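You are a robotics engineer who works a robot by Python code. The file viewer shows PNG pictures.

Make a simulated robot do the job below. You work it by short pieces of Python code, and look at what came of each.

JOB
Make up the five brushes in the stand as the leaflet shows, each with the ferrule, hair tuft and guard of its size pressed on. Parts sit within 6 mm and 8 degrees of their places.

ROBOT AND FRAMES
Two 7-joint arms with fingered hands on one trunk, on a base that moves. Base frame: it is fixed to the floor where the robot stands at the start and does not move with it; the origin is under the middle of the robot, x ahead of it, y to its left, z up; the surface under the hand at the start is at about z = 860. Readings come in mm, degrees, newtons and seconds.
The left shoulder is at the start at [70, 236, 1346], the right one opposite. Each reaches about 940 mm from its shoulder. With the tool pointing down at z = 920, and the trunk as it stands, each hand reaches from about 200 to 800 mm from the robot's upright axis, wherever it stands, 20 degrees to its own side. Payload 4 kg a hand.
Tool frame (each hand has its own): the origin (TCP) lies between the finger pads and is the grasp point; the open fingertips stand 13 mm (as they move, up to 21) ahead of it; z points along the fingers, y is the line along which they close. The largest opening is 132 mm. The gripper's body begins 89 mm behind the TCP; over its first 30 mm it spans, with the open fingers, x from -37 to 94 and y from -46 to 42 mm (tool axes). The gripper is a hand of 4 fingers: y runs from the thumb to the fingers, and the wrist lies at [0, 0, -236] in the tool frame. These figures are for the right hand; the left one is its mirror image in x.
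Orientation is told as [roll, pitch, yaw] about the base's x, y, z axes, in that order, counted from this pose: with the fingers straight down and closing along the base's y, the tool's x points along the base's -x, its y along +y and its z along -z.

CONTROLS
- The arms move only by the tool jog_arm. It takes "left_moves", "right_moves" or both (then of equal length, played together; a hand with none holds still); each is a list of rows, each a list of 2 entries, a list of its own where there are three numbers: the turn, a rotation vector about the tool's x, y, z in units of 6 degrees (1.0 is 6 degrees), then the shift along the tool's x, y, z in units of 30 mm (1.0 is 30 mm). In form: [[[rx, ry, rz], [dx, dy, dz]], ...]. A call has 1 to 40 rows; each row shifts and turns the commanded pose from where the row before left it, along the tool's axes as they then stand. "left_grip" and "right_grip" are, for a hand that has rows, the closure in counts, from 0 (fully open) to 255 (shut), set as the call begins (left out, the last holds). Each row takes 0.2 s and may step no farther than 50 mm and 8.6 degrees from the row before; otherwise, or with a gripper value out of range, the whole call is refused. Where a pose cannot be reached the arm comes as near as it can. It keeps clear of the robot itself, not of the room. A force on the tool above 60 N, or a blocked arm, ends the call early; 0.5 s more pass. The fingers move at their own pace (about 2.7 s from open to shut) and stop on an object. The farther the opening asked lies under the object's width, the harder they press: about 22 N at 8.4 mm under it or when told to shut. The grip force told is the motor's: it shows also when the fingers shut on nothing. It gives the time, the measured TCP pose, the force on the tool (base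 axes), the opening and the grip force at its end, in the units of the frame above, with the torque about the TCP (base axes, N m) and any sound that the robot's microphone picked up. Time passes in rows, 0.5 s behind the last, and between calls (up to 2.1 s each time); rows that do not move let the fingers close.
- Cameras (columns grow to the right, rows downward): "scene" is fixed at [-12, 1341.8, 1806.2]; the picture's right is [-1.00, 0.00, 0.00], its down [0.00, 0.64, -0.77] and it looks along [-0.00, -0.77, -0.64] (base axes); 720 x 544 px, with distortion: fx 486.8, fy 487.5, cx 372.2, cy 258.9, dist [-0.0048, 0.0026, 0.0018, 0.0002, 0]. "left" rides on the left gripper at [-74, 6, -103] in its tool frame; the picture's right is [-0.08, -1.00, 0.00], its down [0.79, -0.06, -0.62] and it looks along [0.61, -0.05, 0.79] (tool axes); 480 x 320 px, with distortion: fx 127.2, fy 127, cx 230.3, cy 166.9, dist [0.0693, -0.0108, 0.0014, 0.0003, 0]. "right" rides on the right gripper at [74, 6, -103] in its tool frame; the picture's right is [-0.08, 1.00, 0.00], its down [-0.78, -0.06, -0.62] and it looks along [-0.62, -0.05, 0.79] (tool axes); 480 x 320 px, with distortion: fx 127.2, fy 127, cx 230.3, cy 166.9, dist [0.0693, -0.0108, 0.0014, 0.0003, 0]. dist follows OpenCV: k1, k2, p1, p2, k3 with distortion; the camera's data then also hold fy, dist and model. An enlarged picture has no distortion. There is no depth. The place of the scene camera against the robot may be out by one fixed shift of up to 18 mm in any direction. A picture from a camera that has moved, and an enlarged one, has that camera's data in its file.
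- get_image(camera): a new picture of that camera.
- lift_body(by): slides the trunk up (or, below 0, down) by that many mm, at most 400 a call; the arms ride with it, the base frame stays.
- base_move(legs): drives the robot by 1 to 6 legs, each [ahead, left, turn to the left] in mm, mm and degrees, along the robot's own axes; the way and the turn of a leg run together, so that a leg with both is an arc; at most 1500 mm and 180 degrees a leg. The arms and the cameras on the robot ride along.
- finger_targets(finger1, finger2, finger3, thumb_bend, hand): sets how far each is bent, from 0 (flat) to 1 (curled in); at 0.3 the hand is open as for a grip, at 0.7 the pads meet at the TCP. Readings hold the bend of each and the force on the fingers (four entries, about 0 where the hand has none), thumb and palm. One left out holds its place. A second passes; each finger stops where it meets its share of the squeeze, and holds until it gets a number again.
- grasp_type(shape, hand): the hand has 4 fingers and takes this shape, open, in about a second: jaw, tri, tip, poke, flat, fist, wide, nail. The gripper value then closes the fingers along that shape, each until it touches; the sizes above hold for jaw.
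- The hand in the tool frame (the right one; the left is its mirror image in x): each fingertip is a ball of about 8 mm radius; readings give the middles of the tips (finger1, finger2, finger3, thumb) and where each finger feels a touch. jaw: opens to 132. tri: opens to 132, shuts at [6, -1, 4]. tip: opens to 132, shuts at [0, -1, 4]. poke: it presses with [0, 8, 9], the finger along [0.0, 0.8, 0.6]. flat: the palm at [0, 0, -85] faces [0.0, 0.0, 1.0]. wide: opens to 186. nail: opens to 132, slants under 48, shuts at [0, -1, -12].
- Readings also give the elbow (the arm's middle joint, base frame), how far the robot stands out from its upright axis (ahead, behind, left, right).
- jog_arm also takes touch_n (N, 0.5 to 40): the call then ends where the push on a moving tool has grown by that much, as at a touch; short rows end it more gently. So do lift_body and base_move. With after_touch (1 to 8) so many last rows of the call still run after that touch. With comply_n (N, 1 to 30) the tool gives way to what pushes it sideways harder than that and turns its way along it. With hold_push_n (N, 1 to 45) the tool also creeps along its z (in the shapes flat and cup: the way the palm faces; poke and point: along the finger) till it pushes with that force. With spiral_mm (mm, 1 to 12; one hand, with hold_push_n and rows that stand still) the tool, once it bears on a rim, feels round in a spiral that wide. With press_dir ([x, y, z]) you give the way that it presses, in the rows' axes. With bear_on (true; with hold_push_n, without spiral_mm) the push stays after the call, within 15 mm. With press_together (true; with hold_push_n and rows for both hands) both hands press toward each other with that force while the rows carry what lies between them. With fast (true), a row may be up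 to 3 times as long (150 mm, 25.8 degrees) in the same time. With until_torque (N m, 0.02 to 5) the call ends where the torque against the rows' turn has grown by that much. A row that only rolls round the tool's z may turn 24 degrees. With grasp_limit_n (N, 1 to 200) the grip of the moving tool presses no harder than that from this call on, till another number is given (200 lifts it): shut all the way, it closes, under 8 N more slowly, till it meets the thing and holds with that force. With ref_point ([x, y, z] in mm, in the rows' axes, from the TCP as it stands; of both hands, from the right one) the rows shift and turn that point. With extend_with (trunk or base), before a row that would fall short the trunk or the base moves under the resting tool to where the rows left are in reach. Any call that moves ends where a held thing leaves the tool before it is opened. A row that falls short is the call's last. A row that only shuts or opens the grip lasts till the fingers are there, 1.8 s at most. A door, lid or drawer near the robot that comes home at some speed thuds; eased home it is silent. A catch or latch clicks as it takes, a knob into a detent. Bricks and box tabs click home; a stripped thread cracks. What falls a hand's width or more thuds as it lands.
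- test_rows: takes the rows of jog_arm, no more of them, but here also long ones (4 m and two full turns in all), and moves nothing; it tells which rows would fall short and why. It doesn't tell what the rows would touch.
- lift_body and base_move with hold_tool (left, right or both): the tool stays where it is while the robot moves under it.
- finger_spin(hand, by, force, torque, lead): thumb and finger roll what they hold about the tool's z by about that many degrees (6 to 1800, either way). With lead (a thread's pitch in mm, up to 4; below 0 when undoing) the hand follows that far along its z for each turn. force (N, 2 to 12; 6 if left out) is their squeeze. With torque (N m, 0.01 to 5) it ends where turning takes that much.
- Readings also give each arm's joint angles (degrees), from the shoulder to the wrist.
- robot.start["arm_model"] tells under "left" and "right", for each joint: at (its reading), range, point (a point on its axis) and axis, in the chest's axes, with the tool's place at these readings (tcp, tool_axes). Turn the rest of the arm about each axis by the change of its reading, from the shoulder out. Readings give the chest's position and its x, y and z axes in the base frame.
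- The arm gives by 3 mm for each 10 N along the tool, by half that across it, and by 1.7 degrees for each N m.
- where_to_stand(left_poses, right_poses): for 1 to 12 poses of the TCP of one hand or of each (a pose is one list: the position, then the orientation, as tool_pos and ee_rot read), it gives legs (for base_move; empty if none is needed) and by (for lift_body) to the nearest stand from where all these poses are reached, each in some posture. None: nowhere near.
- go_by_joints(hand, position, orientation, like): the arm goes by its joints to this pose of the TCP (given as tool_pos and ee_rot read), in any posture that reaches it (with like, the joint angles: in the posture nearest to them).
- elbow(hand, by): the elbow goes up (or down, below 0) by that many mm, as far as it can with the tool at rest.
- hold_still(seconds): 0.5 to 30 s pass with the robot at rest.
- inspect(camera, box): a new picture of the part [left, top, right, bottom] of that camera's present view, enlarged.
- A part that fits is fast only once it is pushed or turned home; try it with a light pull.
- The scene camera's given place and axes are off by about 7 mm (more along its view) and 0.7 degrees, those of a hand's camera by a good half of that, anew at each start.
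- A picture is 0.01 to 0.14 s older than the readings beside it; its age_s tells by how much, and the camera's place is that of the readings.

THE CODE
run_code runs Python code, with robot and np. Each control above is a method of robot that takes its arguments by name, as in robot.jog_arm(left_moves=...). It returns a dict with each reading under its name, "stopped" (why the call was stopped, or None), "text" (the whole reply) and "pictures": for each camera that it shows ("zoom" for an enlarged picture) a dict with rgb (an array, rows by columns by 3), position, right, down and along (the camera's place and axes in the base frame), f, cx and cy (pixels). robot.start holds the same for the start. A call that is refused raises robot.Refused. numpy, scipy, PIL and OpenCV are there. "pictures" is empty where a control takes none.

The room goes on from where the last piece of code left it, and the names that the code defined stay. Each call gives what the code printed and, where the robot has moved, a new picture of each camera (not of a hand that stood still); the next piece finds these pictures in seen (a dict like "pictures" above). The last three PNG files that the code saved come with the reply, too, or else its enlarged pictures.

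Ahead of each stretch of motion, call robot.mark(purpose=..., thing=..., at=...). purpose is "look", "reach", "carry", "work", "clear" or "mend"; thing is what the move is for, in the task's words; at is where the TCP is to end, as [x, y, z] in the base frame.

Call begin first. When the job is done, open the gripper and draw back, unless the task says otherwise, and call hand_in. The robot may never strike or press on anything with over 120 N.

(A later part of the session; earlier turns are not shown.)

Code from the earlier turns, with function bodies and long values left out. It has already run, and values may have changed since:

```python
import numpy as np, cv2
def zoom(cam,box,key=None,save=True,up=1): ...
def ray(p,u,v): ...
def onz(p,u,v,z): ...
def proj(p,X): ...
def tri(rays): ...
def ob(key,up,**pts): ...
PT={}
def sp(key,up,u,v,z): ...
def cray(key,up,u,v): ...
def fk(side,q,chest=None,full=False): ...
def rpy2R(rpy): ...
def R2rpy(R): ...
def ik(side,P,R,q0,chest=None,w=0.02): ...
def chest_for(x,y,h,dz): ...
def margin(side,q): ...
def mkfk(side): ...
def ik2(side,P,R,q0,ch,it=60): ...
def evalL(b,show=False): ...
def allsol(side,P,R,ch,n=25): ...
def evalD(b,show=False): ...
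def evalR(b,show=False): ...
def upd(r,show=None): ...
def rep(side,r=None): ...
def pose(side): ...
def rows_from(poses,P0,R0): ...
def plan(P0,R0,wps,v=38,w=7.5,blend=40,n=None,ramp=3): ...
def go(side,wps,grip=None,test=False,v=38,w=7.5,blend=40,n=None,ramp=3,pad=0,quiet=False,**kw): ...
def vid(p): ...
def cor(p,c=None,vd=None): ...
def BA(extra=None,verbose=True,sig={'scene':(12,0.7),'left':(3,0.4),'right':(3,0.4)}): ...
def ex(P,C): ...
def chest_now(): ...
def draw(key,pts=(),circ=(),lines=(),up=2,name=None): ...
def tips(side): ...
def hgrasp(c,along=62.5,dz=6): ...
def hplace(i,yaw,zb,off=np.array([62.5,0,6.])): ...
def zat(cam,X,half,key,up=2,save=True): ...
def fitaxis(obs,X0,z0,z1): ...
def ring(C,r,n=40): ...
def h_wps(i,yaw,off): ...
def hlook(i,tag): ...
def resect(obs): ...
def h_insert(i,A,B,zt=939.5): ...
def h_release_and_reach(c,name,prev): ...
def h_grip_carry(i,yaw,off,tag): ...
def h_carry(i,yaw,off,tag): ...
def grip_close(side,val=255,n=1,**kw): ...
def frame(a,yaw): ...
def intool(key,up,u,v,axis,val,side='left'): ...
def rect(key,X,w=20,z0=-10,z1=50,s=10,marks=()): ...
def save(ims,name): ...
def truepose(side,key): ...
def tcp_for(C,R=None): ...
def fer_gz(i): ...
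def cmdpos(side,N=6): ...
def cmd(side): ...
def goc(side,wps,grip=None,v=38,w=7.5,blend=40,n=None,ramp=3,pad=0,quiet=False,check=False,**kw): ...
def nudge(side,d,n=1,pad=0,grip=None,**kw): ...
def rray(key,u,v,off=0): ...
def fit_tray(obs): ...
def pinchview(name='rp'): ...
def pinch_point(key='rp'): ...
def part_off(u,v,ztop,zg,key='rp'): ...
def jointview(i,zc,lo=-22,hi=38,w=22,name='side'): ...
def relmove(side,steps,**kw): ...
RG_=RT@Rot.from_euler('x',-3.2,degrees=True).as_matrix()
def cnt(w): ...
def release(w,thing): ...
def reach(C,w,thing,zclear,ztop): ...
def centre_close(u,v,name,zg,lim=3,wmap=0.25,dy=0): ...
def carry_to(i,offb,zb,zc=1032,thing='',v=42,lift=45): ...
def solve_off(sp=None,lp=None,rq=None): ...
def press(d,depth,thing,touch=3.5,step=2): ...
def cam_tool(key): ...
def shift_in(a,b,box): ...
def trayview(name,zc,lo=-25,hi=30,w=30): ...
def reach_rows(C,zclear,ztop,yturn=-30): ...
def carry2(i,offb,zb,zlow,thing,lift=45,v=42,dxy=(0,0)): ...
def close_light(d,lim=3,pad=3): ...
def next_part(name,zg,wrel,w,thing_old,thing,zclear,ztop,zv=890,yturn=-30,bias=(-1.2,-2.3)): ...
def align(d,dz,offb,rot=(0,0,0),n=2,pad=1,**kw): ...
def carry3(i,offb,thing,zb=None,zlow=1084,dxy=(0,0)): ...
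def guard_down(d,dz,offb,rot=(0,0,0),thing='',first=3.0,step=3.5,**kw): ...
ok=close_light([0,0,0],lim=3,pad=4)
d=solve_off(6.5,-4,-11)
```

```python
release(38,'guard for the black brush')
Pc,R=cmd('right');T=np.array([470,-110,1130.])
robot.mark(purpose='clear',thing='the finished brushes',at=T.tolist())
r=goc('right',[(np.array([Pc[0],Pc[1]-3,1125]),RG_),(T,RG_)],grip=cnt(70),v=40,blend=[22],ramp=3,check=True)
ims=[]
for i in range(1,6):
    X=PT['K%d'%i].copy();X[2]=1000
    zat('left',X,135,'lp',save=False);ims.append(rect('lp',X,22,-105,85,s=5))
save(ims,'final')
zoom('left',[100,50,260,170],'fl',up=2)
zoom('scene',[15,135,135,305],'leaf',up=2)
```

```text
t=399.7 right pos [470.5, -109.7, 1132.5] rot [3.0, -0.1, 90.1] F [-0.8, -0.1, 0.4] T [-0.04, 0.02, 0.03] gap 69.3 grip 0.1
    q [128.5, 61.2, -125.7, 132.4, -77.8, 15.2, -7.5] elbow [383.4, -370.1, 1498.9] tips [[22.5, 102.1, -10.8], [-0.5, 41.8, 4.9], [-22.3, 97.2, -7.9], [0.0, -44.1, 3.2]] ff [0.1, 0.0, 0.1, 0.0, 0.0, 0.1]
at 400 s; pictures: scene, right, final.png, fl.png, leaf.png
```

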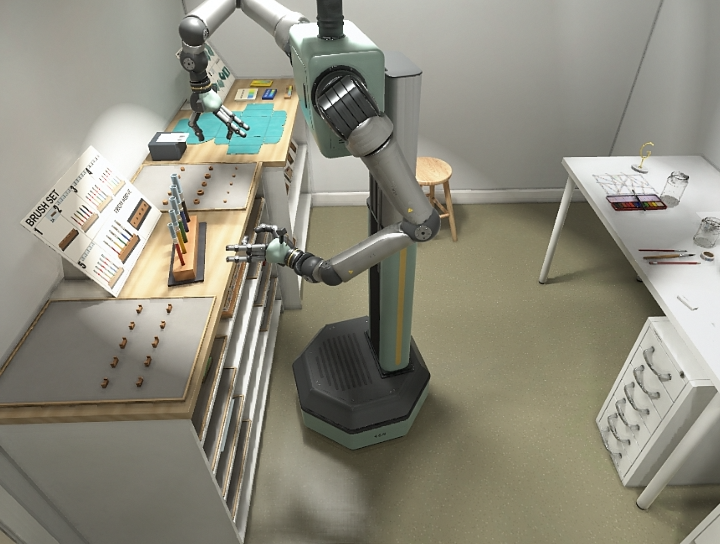

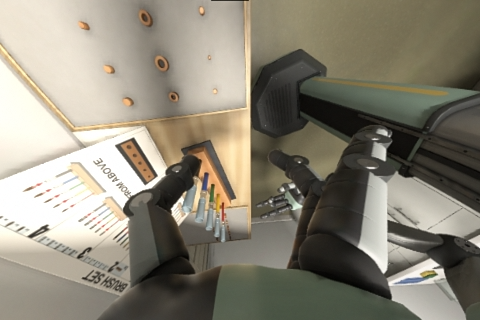

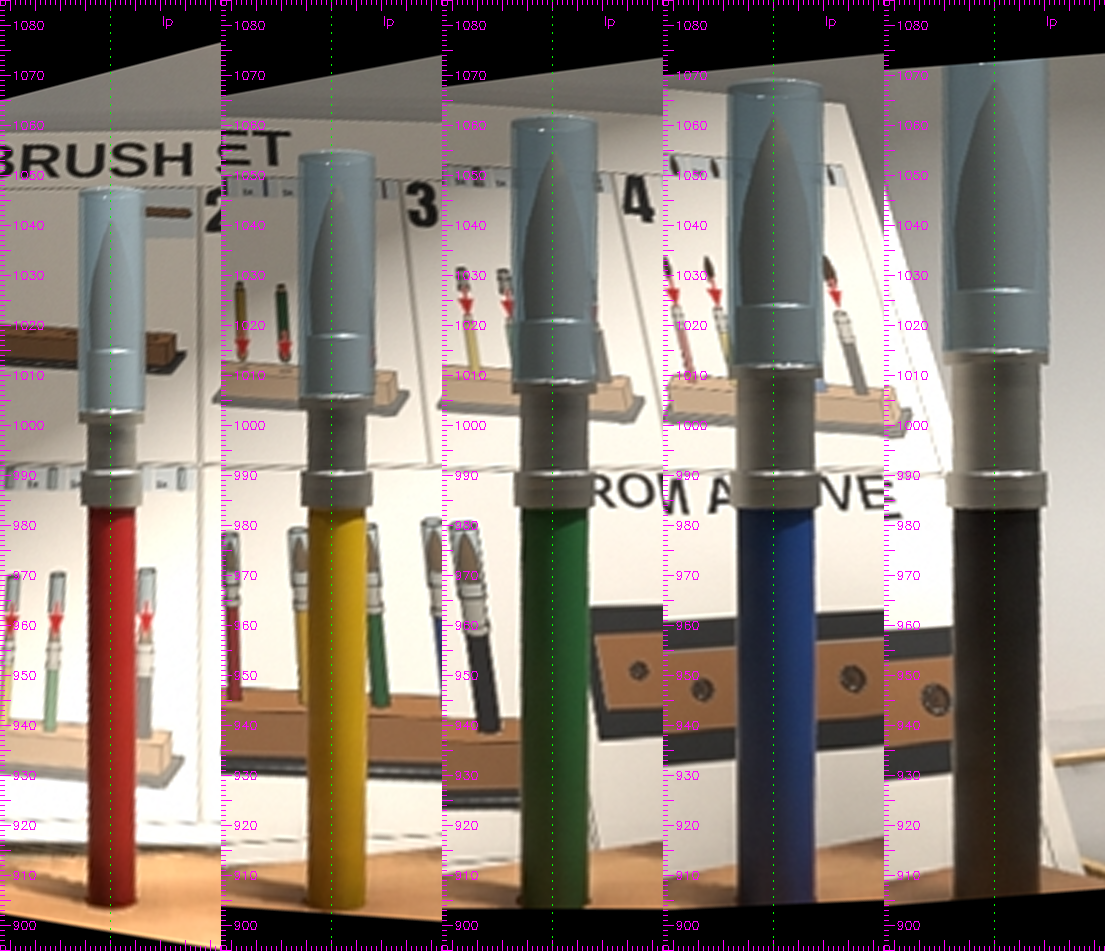

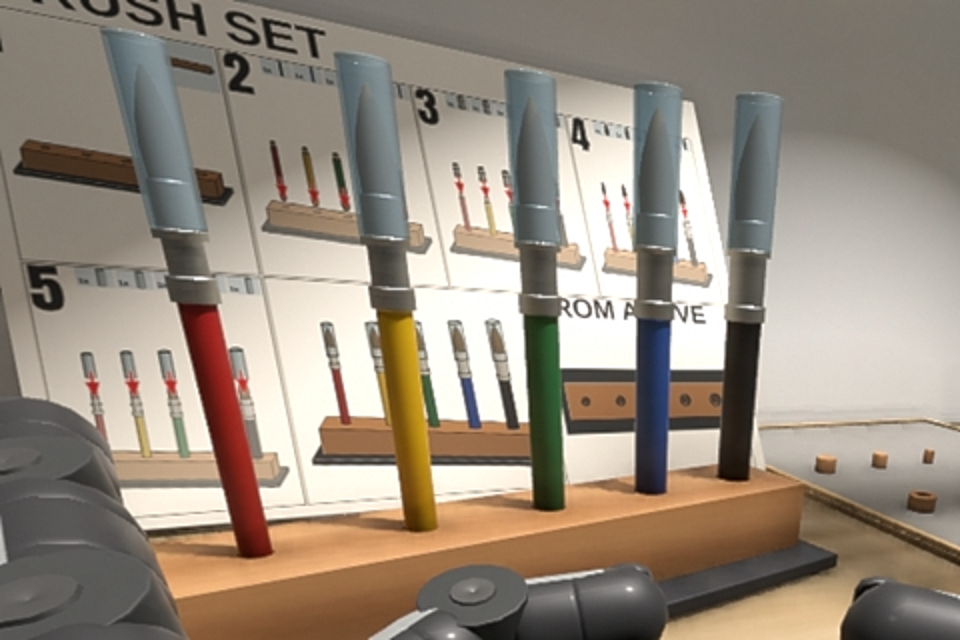

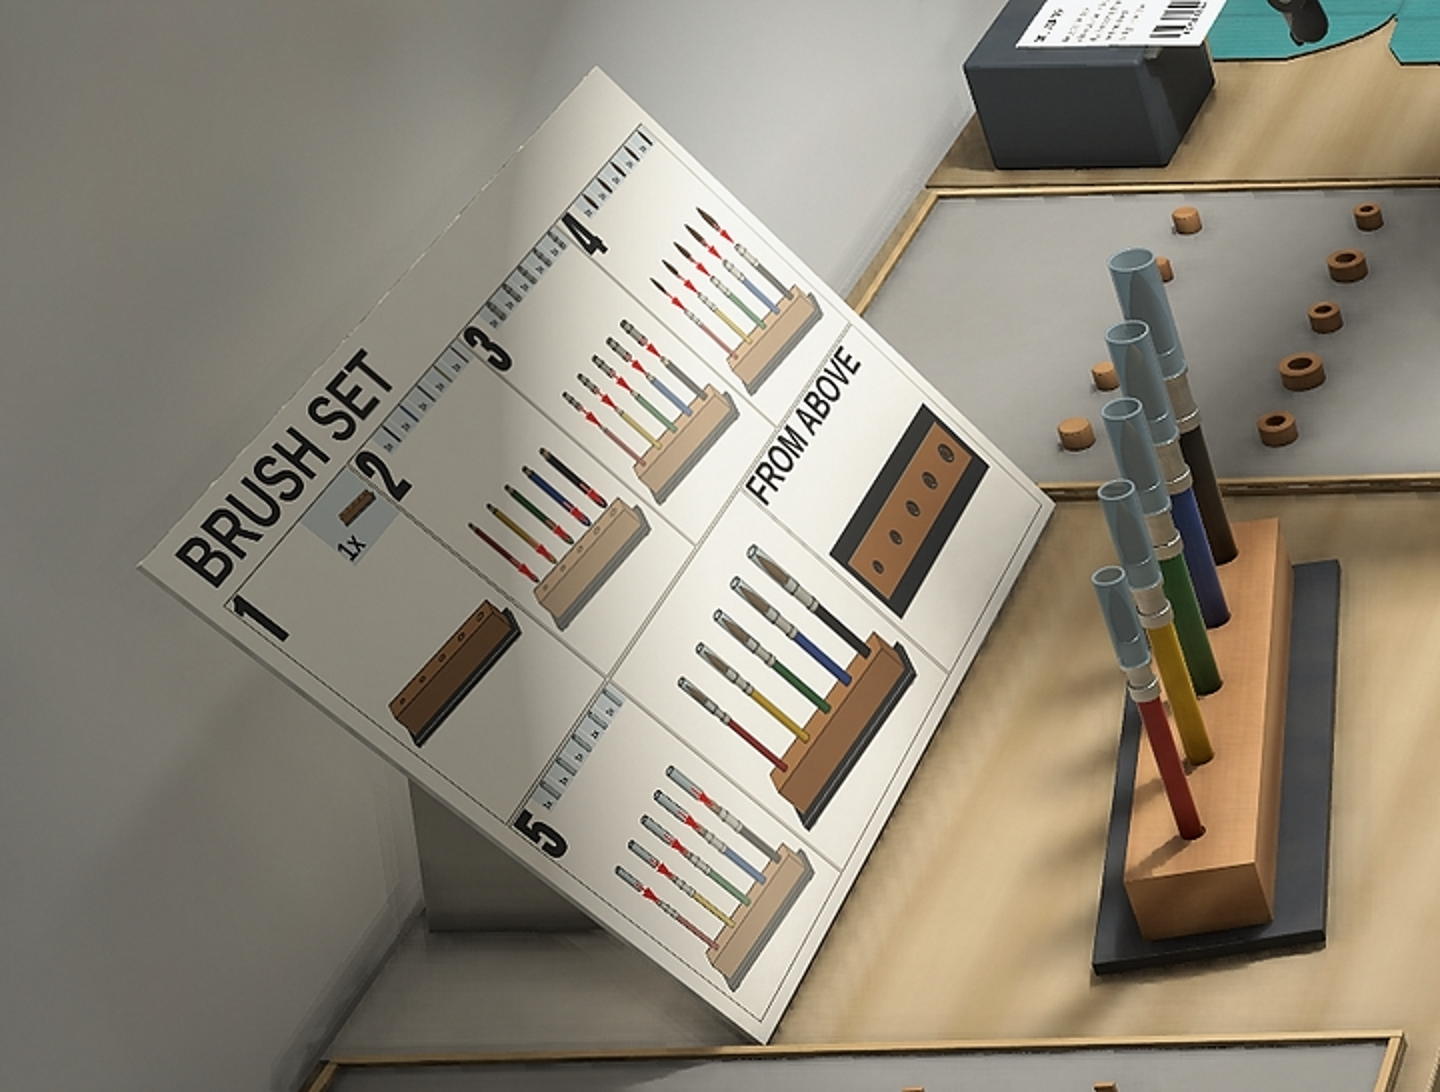

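Request:
hand_in()

```text
Handed in.
```

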